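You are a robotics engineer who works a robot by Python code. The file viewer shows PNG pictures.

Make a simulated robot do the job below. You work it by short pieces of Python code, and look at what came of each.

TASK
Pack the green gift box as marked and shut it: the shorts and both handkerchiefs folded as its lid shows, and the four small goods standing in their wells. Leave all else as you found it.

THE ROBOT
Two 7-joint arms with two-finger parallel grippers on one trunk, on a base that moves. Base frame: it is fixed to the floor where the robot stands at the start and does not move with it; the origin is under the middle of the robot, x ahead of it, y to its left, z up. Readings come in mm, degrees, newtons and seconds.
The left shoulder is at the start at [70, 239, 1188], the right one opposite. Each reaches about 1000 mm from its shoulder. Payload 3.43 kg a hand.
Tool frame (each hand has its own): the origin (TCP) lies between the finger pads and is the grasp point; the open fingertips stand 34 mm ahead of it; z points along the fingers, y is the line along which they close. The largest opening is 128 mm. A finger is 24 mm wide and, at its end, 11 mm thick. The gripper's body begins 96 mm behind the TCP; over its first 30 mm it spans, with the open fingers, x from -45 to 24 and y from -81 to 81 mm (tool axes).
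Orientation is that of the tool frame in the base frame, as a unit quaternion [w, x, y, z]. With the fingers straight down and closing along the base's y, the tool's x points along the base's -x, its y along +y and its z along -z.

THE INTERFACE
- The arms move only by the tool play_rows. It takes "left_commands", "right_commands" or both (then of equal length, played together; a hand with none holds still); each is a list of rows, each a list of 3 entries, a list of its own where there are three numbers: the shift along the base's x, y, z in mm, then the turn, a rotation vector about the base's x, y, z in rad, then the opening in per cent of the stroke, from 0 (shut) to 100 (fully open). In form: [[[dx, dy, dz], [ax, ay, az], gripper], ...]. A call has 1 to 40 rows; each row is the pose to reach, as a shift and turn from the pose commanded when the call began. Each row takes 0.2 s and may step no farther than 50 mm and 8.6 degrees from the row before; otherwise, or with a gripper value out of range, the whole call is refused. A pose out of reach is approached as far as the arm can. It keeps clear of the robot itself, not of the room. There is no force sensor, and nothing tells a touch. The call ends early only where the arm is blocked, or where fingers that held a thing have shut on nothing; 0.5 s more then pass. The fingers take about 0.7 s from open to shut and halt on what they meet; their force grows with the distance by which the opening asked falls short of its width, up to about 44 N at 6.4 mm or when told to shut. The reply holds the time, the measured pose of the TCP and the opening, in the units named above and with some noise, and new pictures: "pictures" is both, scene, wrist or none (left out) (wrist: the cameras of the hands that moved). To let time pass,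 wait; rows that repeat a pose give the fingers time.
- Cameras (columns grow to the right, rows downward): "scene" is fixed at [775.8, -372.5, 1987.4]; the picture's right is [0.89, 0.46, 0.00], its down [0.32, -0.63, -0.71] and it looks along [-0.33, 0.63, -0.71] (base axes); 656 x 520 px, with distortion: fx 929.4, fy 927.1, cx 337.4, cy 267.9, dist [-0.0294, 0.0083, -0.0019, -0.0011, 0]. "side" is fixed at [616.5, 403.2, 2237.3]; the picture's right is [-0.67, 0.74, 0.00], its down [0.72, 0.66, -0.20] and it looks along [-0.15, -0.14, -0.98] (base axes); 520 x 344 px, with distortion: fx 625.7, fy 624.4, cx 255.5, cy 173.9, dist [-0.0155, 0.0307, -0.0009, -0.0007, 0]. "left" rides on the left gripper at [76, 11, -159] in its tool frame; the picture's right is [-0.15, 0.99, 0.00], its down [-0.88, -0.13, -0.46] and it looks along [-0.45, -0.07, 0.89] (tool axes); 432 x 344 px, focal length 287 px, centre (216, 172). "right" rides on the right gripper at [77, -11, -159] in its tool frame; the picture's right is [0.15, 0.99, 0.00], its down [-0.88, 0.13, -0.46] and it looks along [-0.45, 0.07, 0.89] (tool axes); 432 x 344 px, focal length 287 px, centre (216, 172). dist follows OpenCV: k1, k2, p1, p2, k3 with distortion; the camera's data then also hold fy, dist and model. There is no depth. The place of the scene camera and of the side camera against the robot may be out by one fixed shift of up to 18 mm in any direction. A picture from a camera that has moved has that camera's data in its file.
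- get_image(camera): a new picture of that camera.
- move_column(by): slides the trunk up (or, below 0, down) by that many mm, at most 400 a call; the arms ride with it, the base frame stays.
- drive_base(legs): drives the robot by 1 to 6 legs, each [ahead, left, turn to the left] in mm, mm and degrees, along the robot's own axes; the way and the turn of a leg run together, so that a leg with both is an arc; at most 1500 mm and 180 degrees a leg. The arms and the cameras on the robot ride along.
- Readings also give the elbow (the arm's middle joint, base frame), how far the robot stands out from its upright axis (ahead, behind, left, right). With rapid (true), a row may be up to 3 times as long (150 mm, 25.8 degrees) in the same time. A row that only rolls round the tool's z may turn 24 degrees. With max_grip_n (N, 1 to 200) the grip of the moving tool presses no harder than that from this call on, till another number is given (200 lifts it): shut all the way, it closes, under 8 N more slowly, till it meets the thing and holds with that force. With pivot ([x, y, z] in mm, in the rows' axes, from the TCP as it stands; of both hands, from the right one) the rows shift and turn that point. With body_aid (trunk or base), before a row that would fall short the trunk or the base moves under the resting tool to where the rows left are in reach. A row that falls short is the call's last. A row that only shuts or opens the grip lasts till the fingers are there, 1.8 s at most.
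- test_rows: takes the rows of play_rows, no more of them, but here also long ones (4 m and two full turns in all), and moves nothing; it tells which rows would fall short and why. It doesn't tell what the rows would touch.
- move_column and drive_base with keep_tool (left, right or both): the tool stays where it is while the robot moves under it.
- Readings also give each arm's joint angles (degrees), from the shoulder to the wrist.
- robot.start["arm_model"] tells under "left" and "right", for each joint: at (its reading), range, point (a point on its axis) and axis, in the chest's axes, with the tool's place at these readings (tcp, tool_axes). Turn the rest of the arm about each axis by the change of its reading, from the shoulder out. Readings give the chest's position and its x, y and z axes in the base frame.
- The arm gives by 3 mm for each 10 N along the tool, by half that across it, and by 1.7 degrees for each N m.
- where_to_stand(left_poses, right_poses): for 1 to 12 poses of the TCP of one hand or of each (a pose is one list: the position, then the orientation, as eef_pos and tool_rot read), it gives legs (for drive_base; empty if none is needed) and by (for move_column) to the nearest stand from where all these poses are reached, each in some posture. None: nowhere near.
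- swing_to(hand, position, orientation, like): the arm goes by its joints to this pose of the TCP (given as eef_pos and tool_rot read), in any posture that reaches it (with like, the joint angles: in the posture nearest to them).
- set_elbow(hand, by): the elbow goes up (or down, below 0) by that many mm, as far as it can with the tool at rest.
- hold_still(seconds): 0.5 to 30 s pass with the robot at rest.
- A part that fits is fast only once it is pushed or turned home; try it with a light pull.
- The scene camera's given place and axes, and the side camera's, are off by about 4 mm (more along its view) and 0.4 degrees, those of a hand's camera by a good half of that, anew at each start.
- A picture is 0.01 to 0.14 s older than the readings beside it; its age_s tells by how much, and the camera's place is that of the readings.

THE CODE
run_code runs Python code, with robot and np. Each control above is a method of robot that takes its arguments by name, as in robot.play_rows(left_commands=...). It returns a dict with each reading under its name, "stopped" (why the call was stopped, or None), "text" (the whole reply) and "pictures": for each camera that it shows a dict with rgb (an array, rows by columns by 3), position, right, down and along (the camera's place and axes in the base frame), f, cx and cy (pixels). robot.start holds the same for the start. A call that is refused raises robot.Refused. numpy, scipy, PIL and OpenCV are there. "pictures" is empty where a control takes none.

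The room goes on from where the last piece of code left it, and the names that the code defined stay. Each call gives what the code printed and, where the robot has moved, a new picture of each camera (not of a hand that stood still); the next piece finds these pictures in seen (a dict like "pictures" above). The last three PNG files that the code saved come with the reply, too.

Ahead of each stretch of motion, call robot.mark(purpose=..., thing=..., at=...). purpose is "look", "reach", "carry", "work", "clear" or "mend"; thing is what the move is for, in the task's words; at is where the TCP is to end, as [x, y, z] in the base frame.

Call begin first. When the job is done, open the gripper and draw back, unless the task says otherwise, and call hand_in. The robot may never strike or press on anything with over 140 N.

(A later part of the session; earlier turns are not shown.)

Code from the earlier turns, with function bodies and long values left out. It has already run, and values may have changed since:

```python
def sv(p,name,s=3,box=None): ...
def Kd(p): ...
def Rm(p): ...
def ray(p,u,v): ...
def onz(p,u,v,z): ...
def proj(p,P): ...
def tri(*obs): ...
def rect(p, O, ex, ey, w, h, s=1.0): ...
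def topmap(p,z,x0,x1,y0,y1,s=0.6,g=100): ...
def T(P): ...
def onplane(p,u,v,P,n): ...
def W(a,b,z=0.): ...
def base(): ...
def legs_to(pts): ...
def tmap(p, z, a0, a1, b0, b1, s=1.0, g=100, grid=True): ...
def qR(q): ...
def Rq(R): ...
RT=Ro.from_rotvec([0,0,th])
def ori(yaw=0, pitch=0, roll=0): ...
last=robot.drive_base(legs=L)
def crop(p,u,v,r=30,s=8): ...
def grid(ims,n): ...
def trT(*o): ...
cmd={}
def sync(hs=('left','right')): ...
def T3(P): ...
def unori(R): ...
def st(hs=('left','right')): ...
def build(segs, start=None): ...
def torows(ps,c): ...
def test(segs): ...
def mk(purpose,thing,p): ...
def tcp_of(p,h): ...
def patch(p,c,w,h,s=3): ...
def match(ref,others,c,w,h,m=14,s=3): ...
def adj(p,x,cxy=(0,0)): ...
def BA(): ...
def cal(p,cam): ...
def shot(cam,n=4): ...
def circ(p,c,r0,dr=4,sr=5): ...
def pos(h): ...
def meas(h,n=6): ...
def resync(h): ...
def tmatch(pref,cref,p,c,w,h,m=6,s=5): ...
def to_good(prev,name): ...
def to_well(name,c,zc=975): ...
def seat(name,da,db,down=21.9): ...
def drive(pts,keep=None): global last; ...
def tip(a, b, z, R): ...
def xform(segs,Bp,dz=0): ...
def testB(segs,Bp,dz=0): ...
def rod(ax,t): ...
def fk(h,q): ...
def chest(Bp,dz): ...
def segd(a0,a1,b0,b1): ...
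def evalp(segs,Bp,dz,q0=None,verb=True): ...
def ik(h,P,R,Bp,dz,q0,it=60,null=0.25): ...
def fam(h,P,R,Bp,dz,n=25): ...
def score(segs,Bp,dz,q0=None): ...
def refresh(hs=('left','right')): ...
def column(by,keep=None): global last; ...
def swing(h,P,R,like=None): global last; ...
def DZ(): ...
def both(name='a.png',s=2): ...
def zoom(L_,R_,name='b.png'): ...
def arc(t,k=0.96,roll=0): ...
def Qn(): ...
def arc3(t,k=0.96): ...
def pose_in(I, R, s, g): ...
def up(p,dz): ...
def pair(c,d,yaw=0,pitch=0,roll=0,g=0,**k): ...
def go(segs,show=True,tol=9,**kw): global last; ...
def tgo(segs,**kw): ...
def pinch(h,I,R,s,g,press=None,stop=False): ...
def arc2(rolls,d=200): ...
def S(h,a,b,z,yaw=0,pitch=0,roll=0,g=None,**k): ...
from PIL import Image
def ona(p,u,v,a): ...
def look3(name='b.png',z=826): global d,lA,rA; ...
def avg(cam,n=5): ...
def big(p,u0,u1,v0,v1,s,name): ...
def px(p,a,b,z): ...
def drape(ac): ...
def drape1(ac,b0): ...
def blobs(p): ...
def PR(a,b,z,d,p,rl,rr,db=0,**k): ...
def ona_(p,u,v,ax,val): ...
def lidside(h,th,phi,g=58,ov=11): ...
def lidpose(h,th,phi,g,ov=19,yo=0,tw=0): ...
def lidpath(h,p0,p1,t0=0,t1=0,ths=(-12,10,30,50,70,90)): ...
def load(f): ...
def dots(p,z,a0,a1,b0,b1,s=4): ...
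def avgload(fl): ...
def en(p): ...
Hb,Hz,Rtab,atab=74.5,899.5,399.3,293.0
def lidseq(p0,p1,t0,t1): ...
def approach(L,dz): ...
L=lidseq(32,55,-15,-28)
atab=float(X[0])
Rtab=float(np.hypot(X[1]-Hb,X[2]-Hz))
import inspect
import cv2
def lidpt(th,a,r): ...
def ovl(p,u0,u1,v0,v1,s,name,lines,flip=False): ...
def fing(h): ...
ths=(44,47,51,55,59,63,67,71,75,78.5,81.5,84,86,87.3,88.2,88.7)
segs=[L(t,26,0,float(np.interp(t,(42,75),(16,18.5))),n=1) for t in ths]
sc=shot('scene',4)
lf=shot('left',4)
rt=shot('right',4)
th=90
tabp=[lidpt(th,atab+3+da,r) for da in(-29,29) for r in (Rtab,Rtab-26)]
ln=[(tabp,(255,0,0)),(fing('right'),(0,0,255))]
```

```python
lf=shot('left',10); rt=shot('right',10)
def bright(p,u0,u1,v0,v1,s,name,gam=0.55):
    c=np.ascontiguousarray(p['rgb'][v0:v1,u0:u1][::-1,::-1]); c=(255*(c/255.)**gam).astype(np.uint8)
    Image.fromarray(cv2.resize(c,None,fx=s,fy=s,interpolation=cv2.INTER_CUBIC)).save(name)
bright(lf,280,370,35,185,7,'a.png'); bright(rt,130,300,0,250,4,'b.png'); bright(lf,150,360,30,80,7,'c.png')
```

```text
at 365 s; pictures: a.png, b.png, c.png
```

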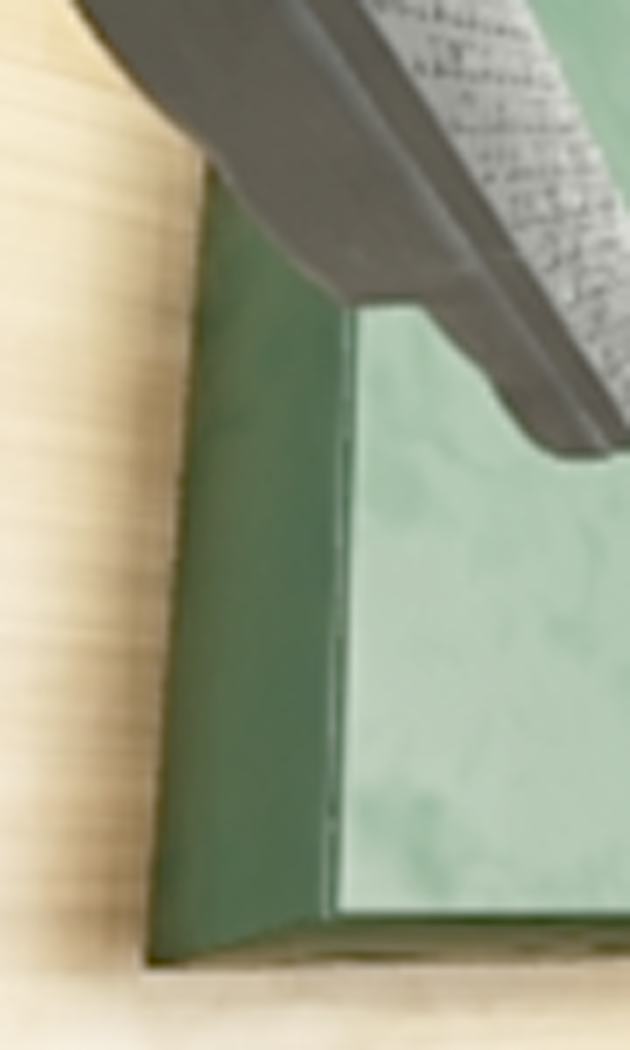

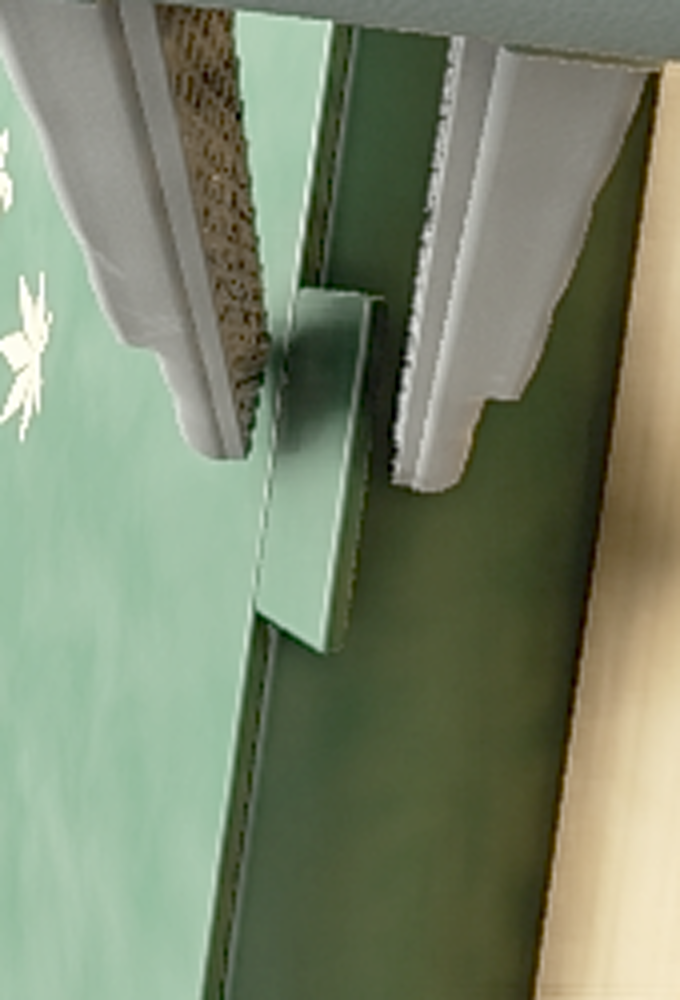

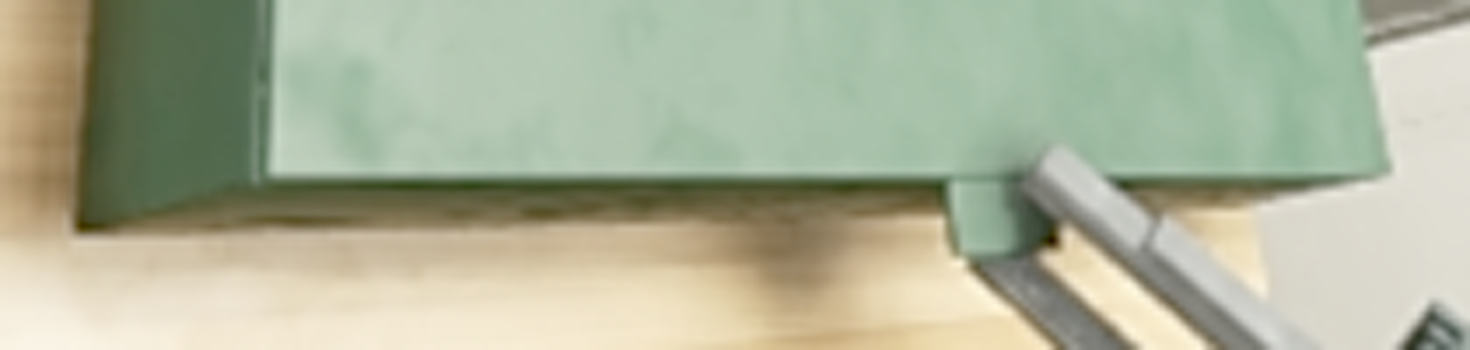

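```python
p0,R0_,g0=cmd['right']
segs=[{'r':(p0+[-2,10,3],R0_,29),'n':1},{'r':(p0+[-6,28,10],R0_,36),'n':1},{'r':(p0+[-14,52,30],R0_,55),'n':1},{'r':(p0+[-50,85,130],R0_,128),'n':4}]
r=test(segs)
```

```text
7 rows: right hand would fall short: row 7 (row 7: joint 4 at its end (1 is at the shoulder); short by 8.0 mm and 0.0 degrees; the last pose is in reach with the trunk moved by -600.0 mm; with body_aid the robot looks for a place from which the rows are in reach)
at 365 s; pictures: scene, side
```

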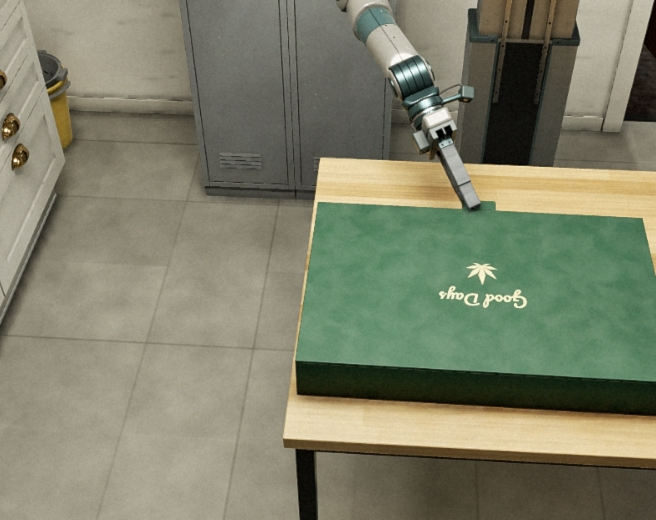

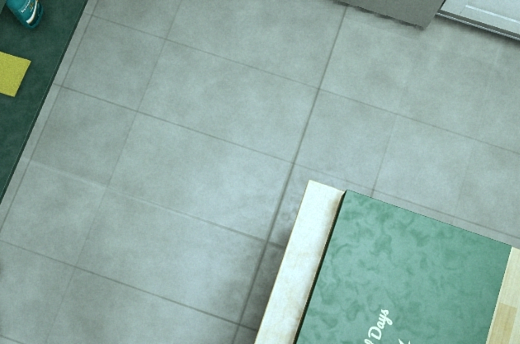

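```python
ok=None
for d in ([-70,75,105],[-110,75,100],[-60,70,90]):
    segs=[{'r':(p0+[-2,10,3],R0_,29),'n':1},{'r':(p0+[-6,28,10],R0_,36),'n':1},{'r':(p0+[-16,52,30],R0_,55),'n':1},{'r':(p0+d,R0_,128),'n':4}]
    if 'every row' in test(segs)['text']: ok=segs; break
if ok:
    mk('clear','lid of the green gift box',ok[-1]['r'][0]); go(ok)
    sc=shot('scene',4); sv(sc['rgb'],'a.png',2); both('c.png')
```

```text
7 rows: every row is in reach
right pos [ 209.9  556.6 1021.8] ori [-68.  -15.4 -58.1] gap 127.9 err [0.7 0.5 1.6] 0.4 q [-34.9, 25.6, -1.0, 139.9, -145.3, 43.0, -88.2] elb [  -2. 1052. 1107.]
t 367.3 stopped None chest z 1442.6
at 367 s; pictures: scene, right, side, a.png, c.png
```

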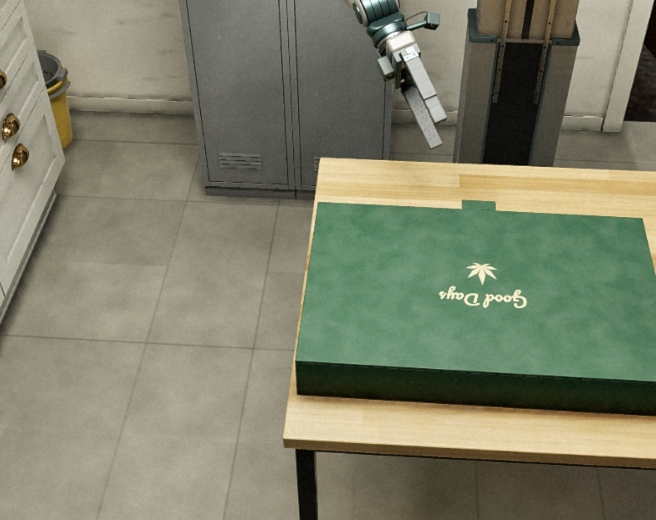

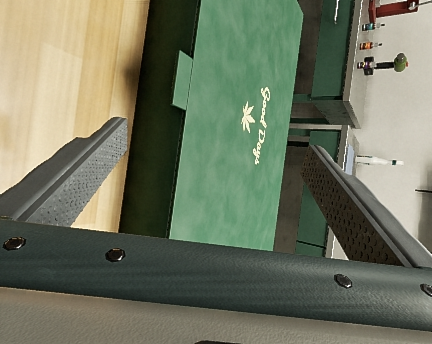

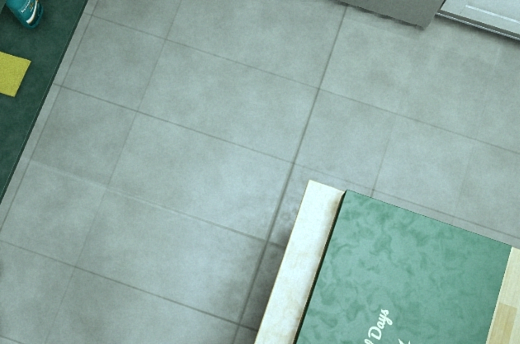

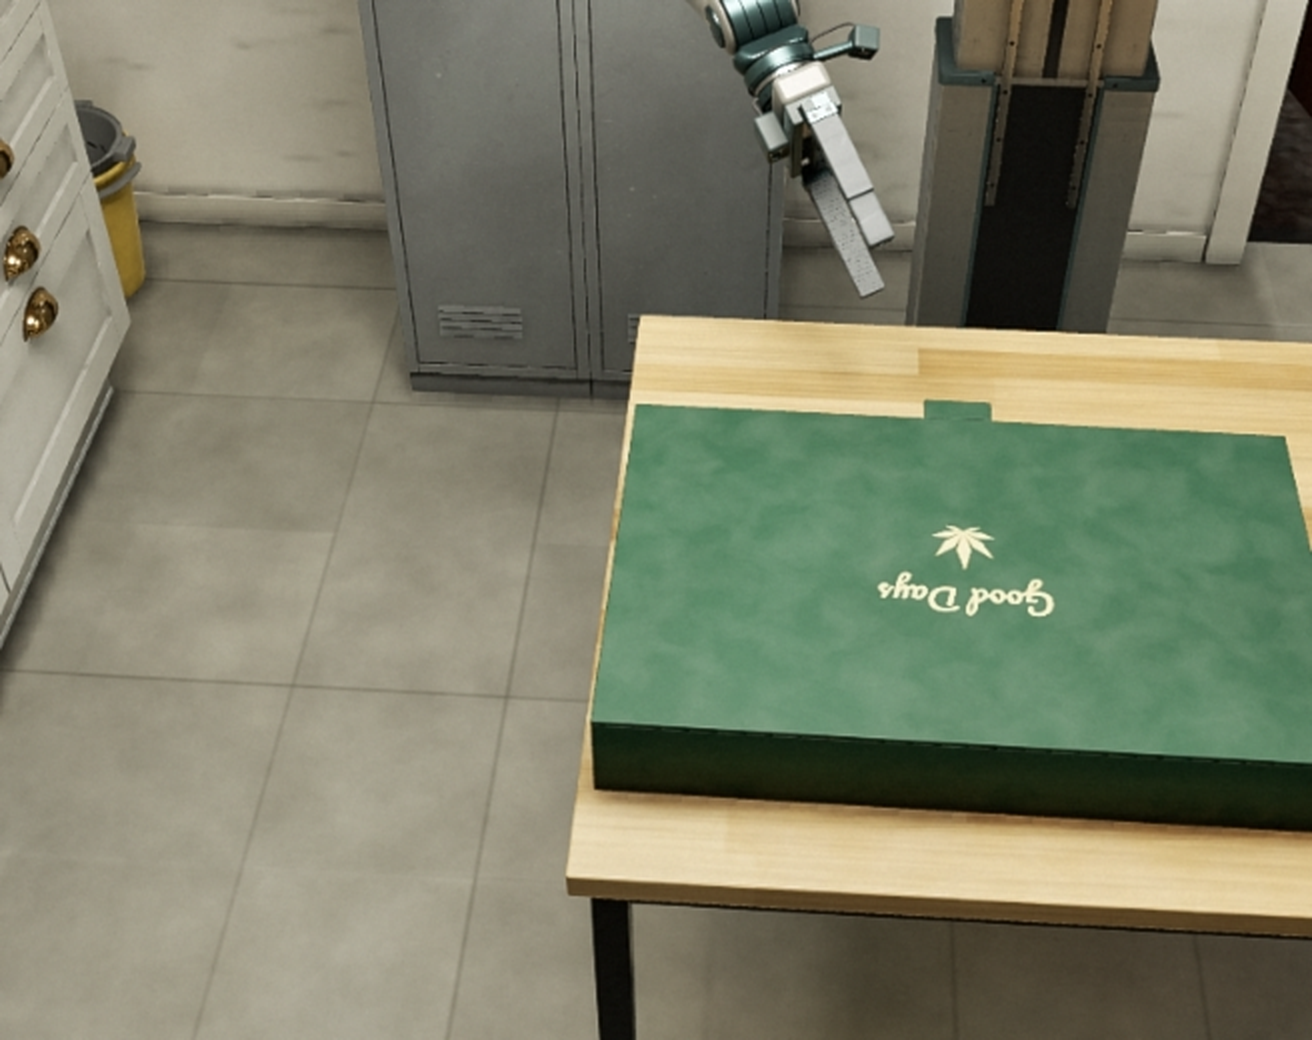

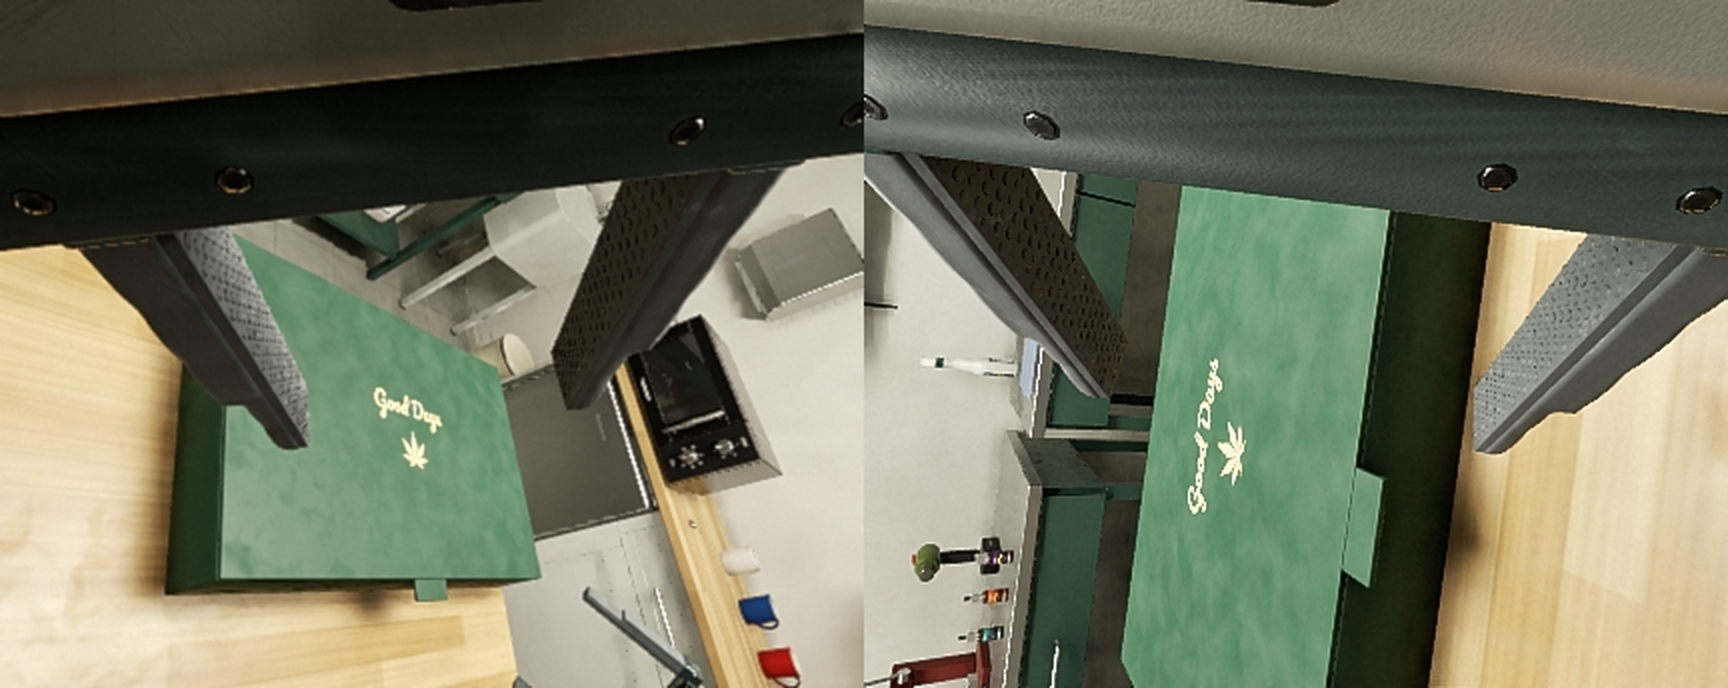

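```python
s0=robot.start['pictures']; sc=shot('scene',3); sd=shot('side',3)
sv(np.hstack([s0['scene']['rgb'],sc['rgb']]),'a.png',1)
if 'side' in s0: sv(np.hstack([s0['side']['rgb'],sd['rgb']]),'b.png',1)
```

```text
at 367 s; pictures: a.png, b.png
```

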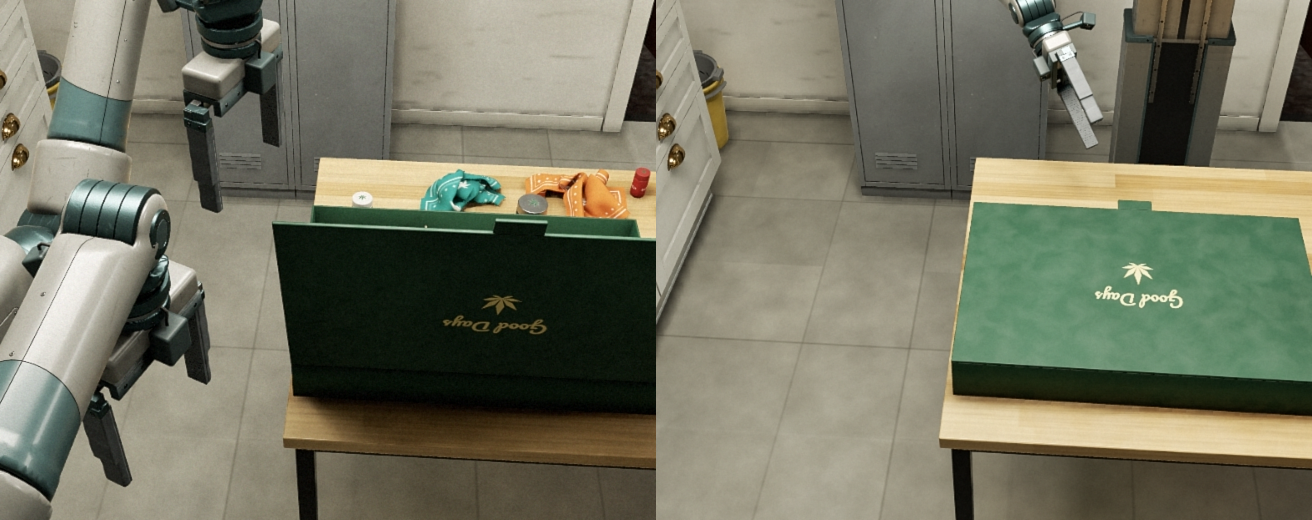

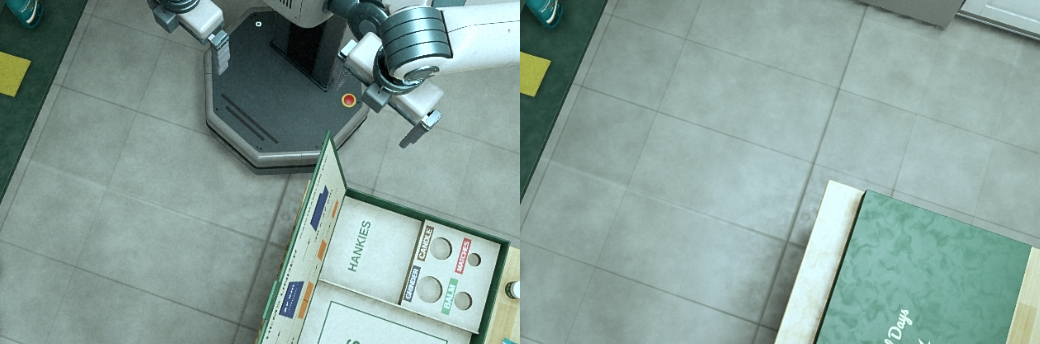

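Request:
hand_in()

```text
Handed in.
```

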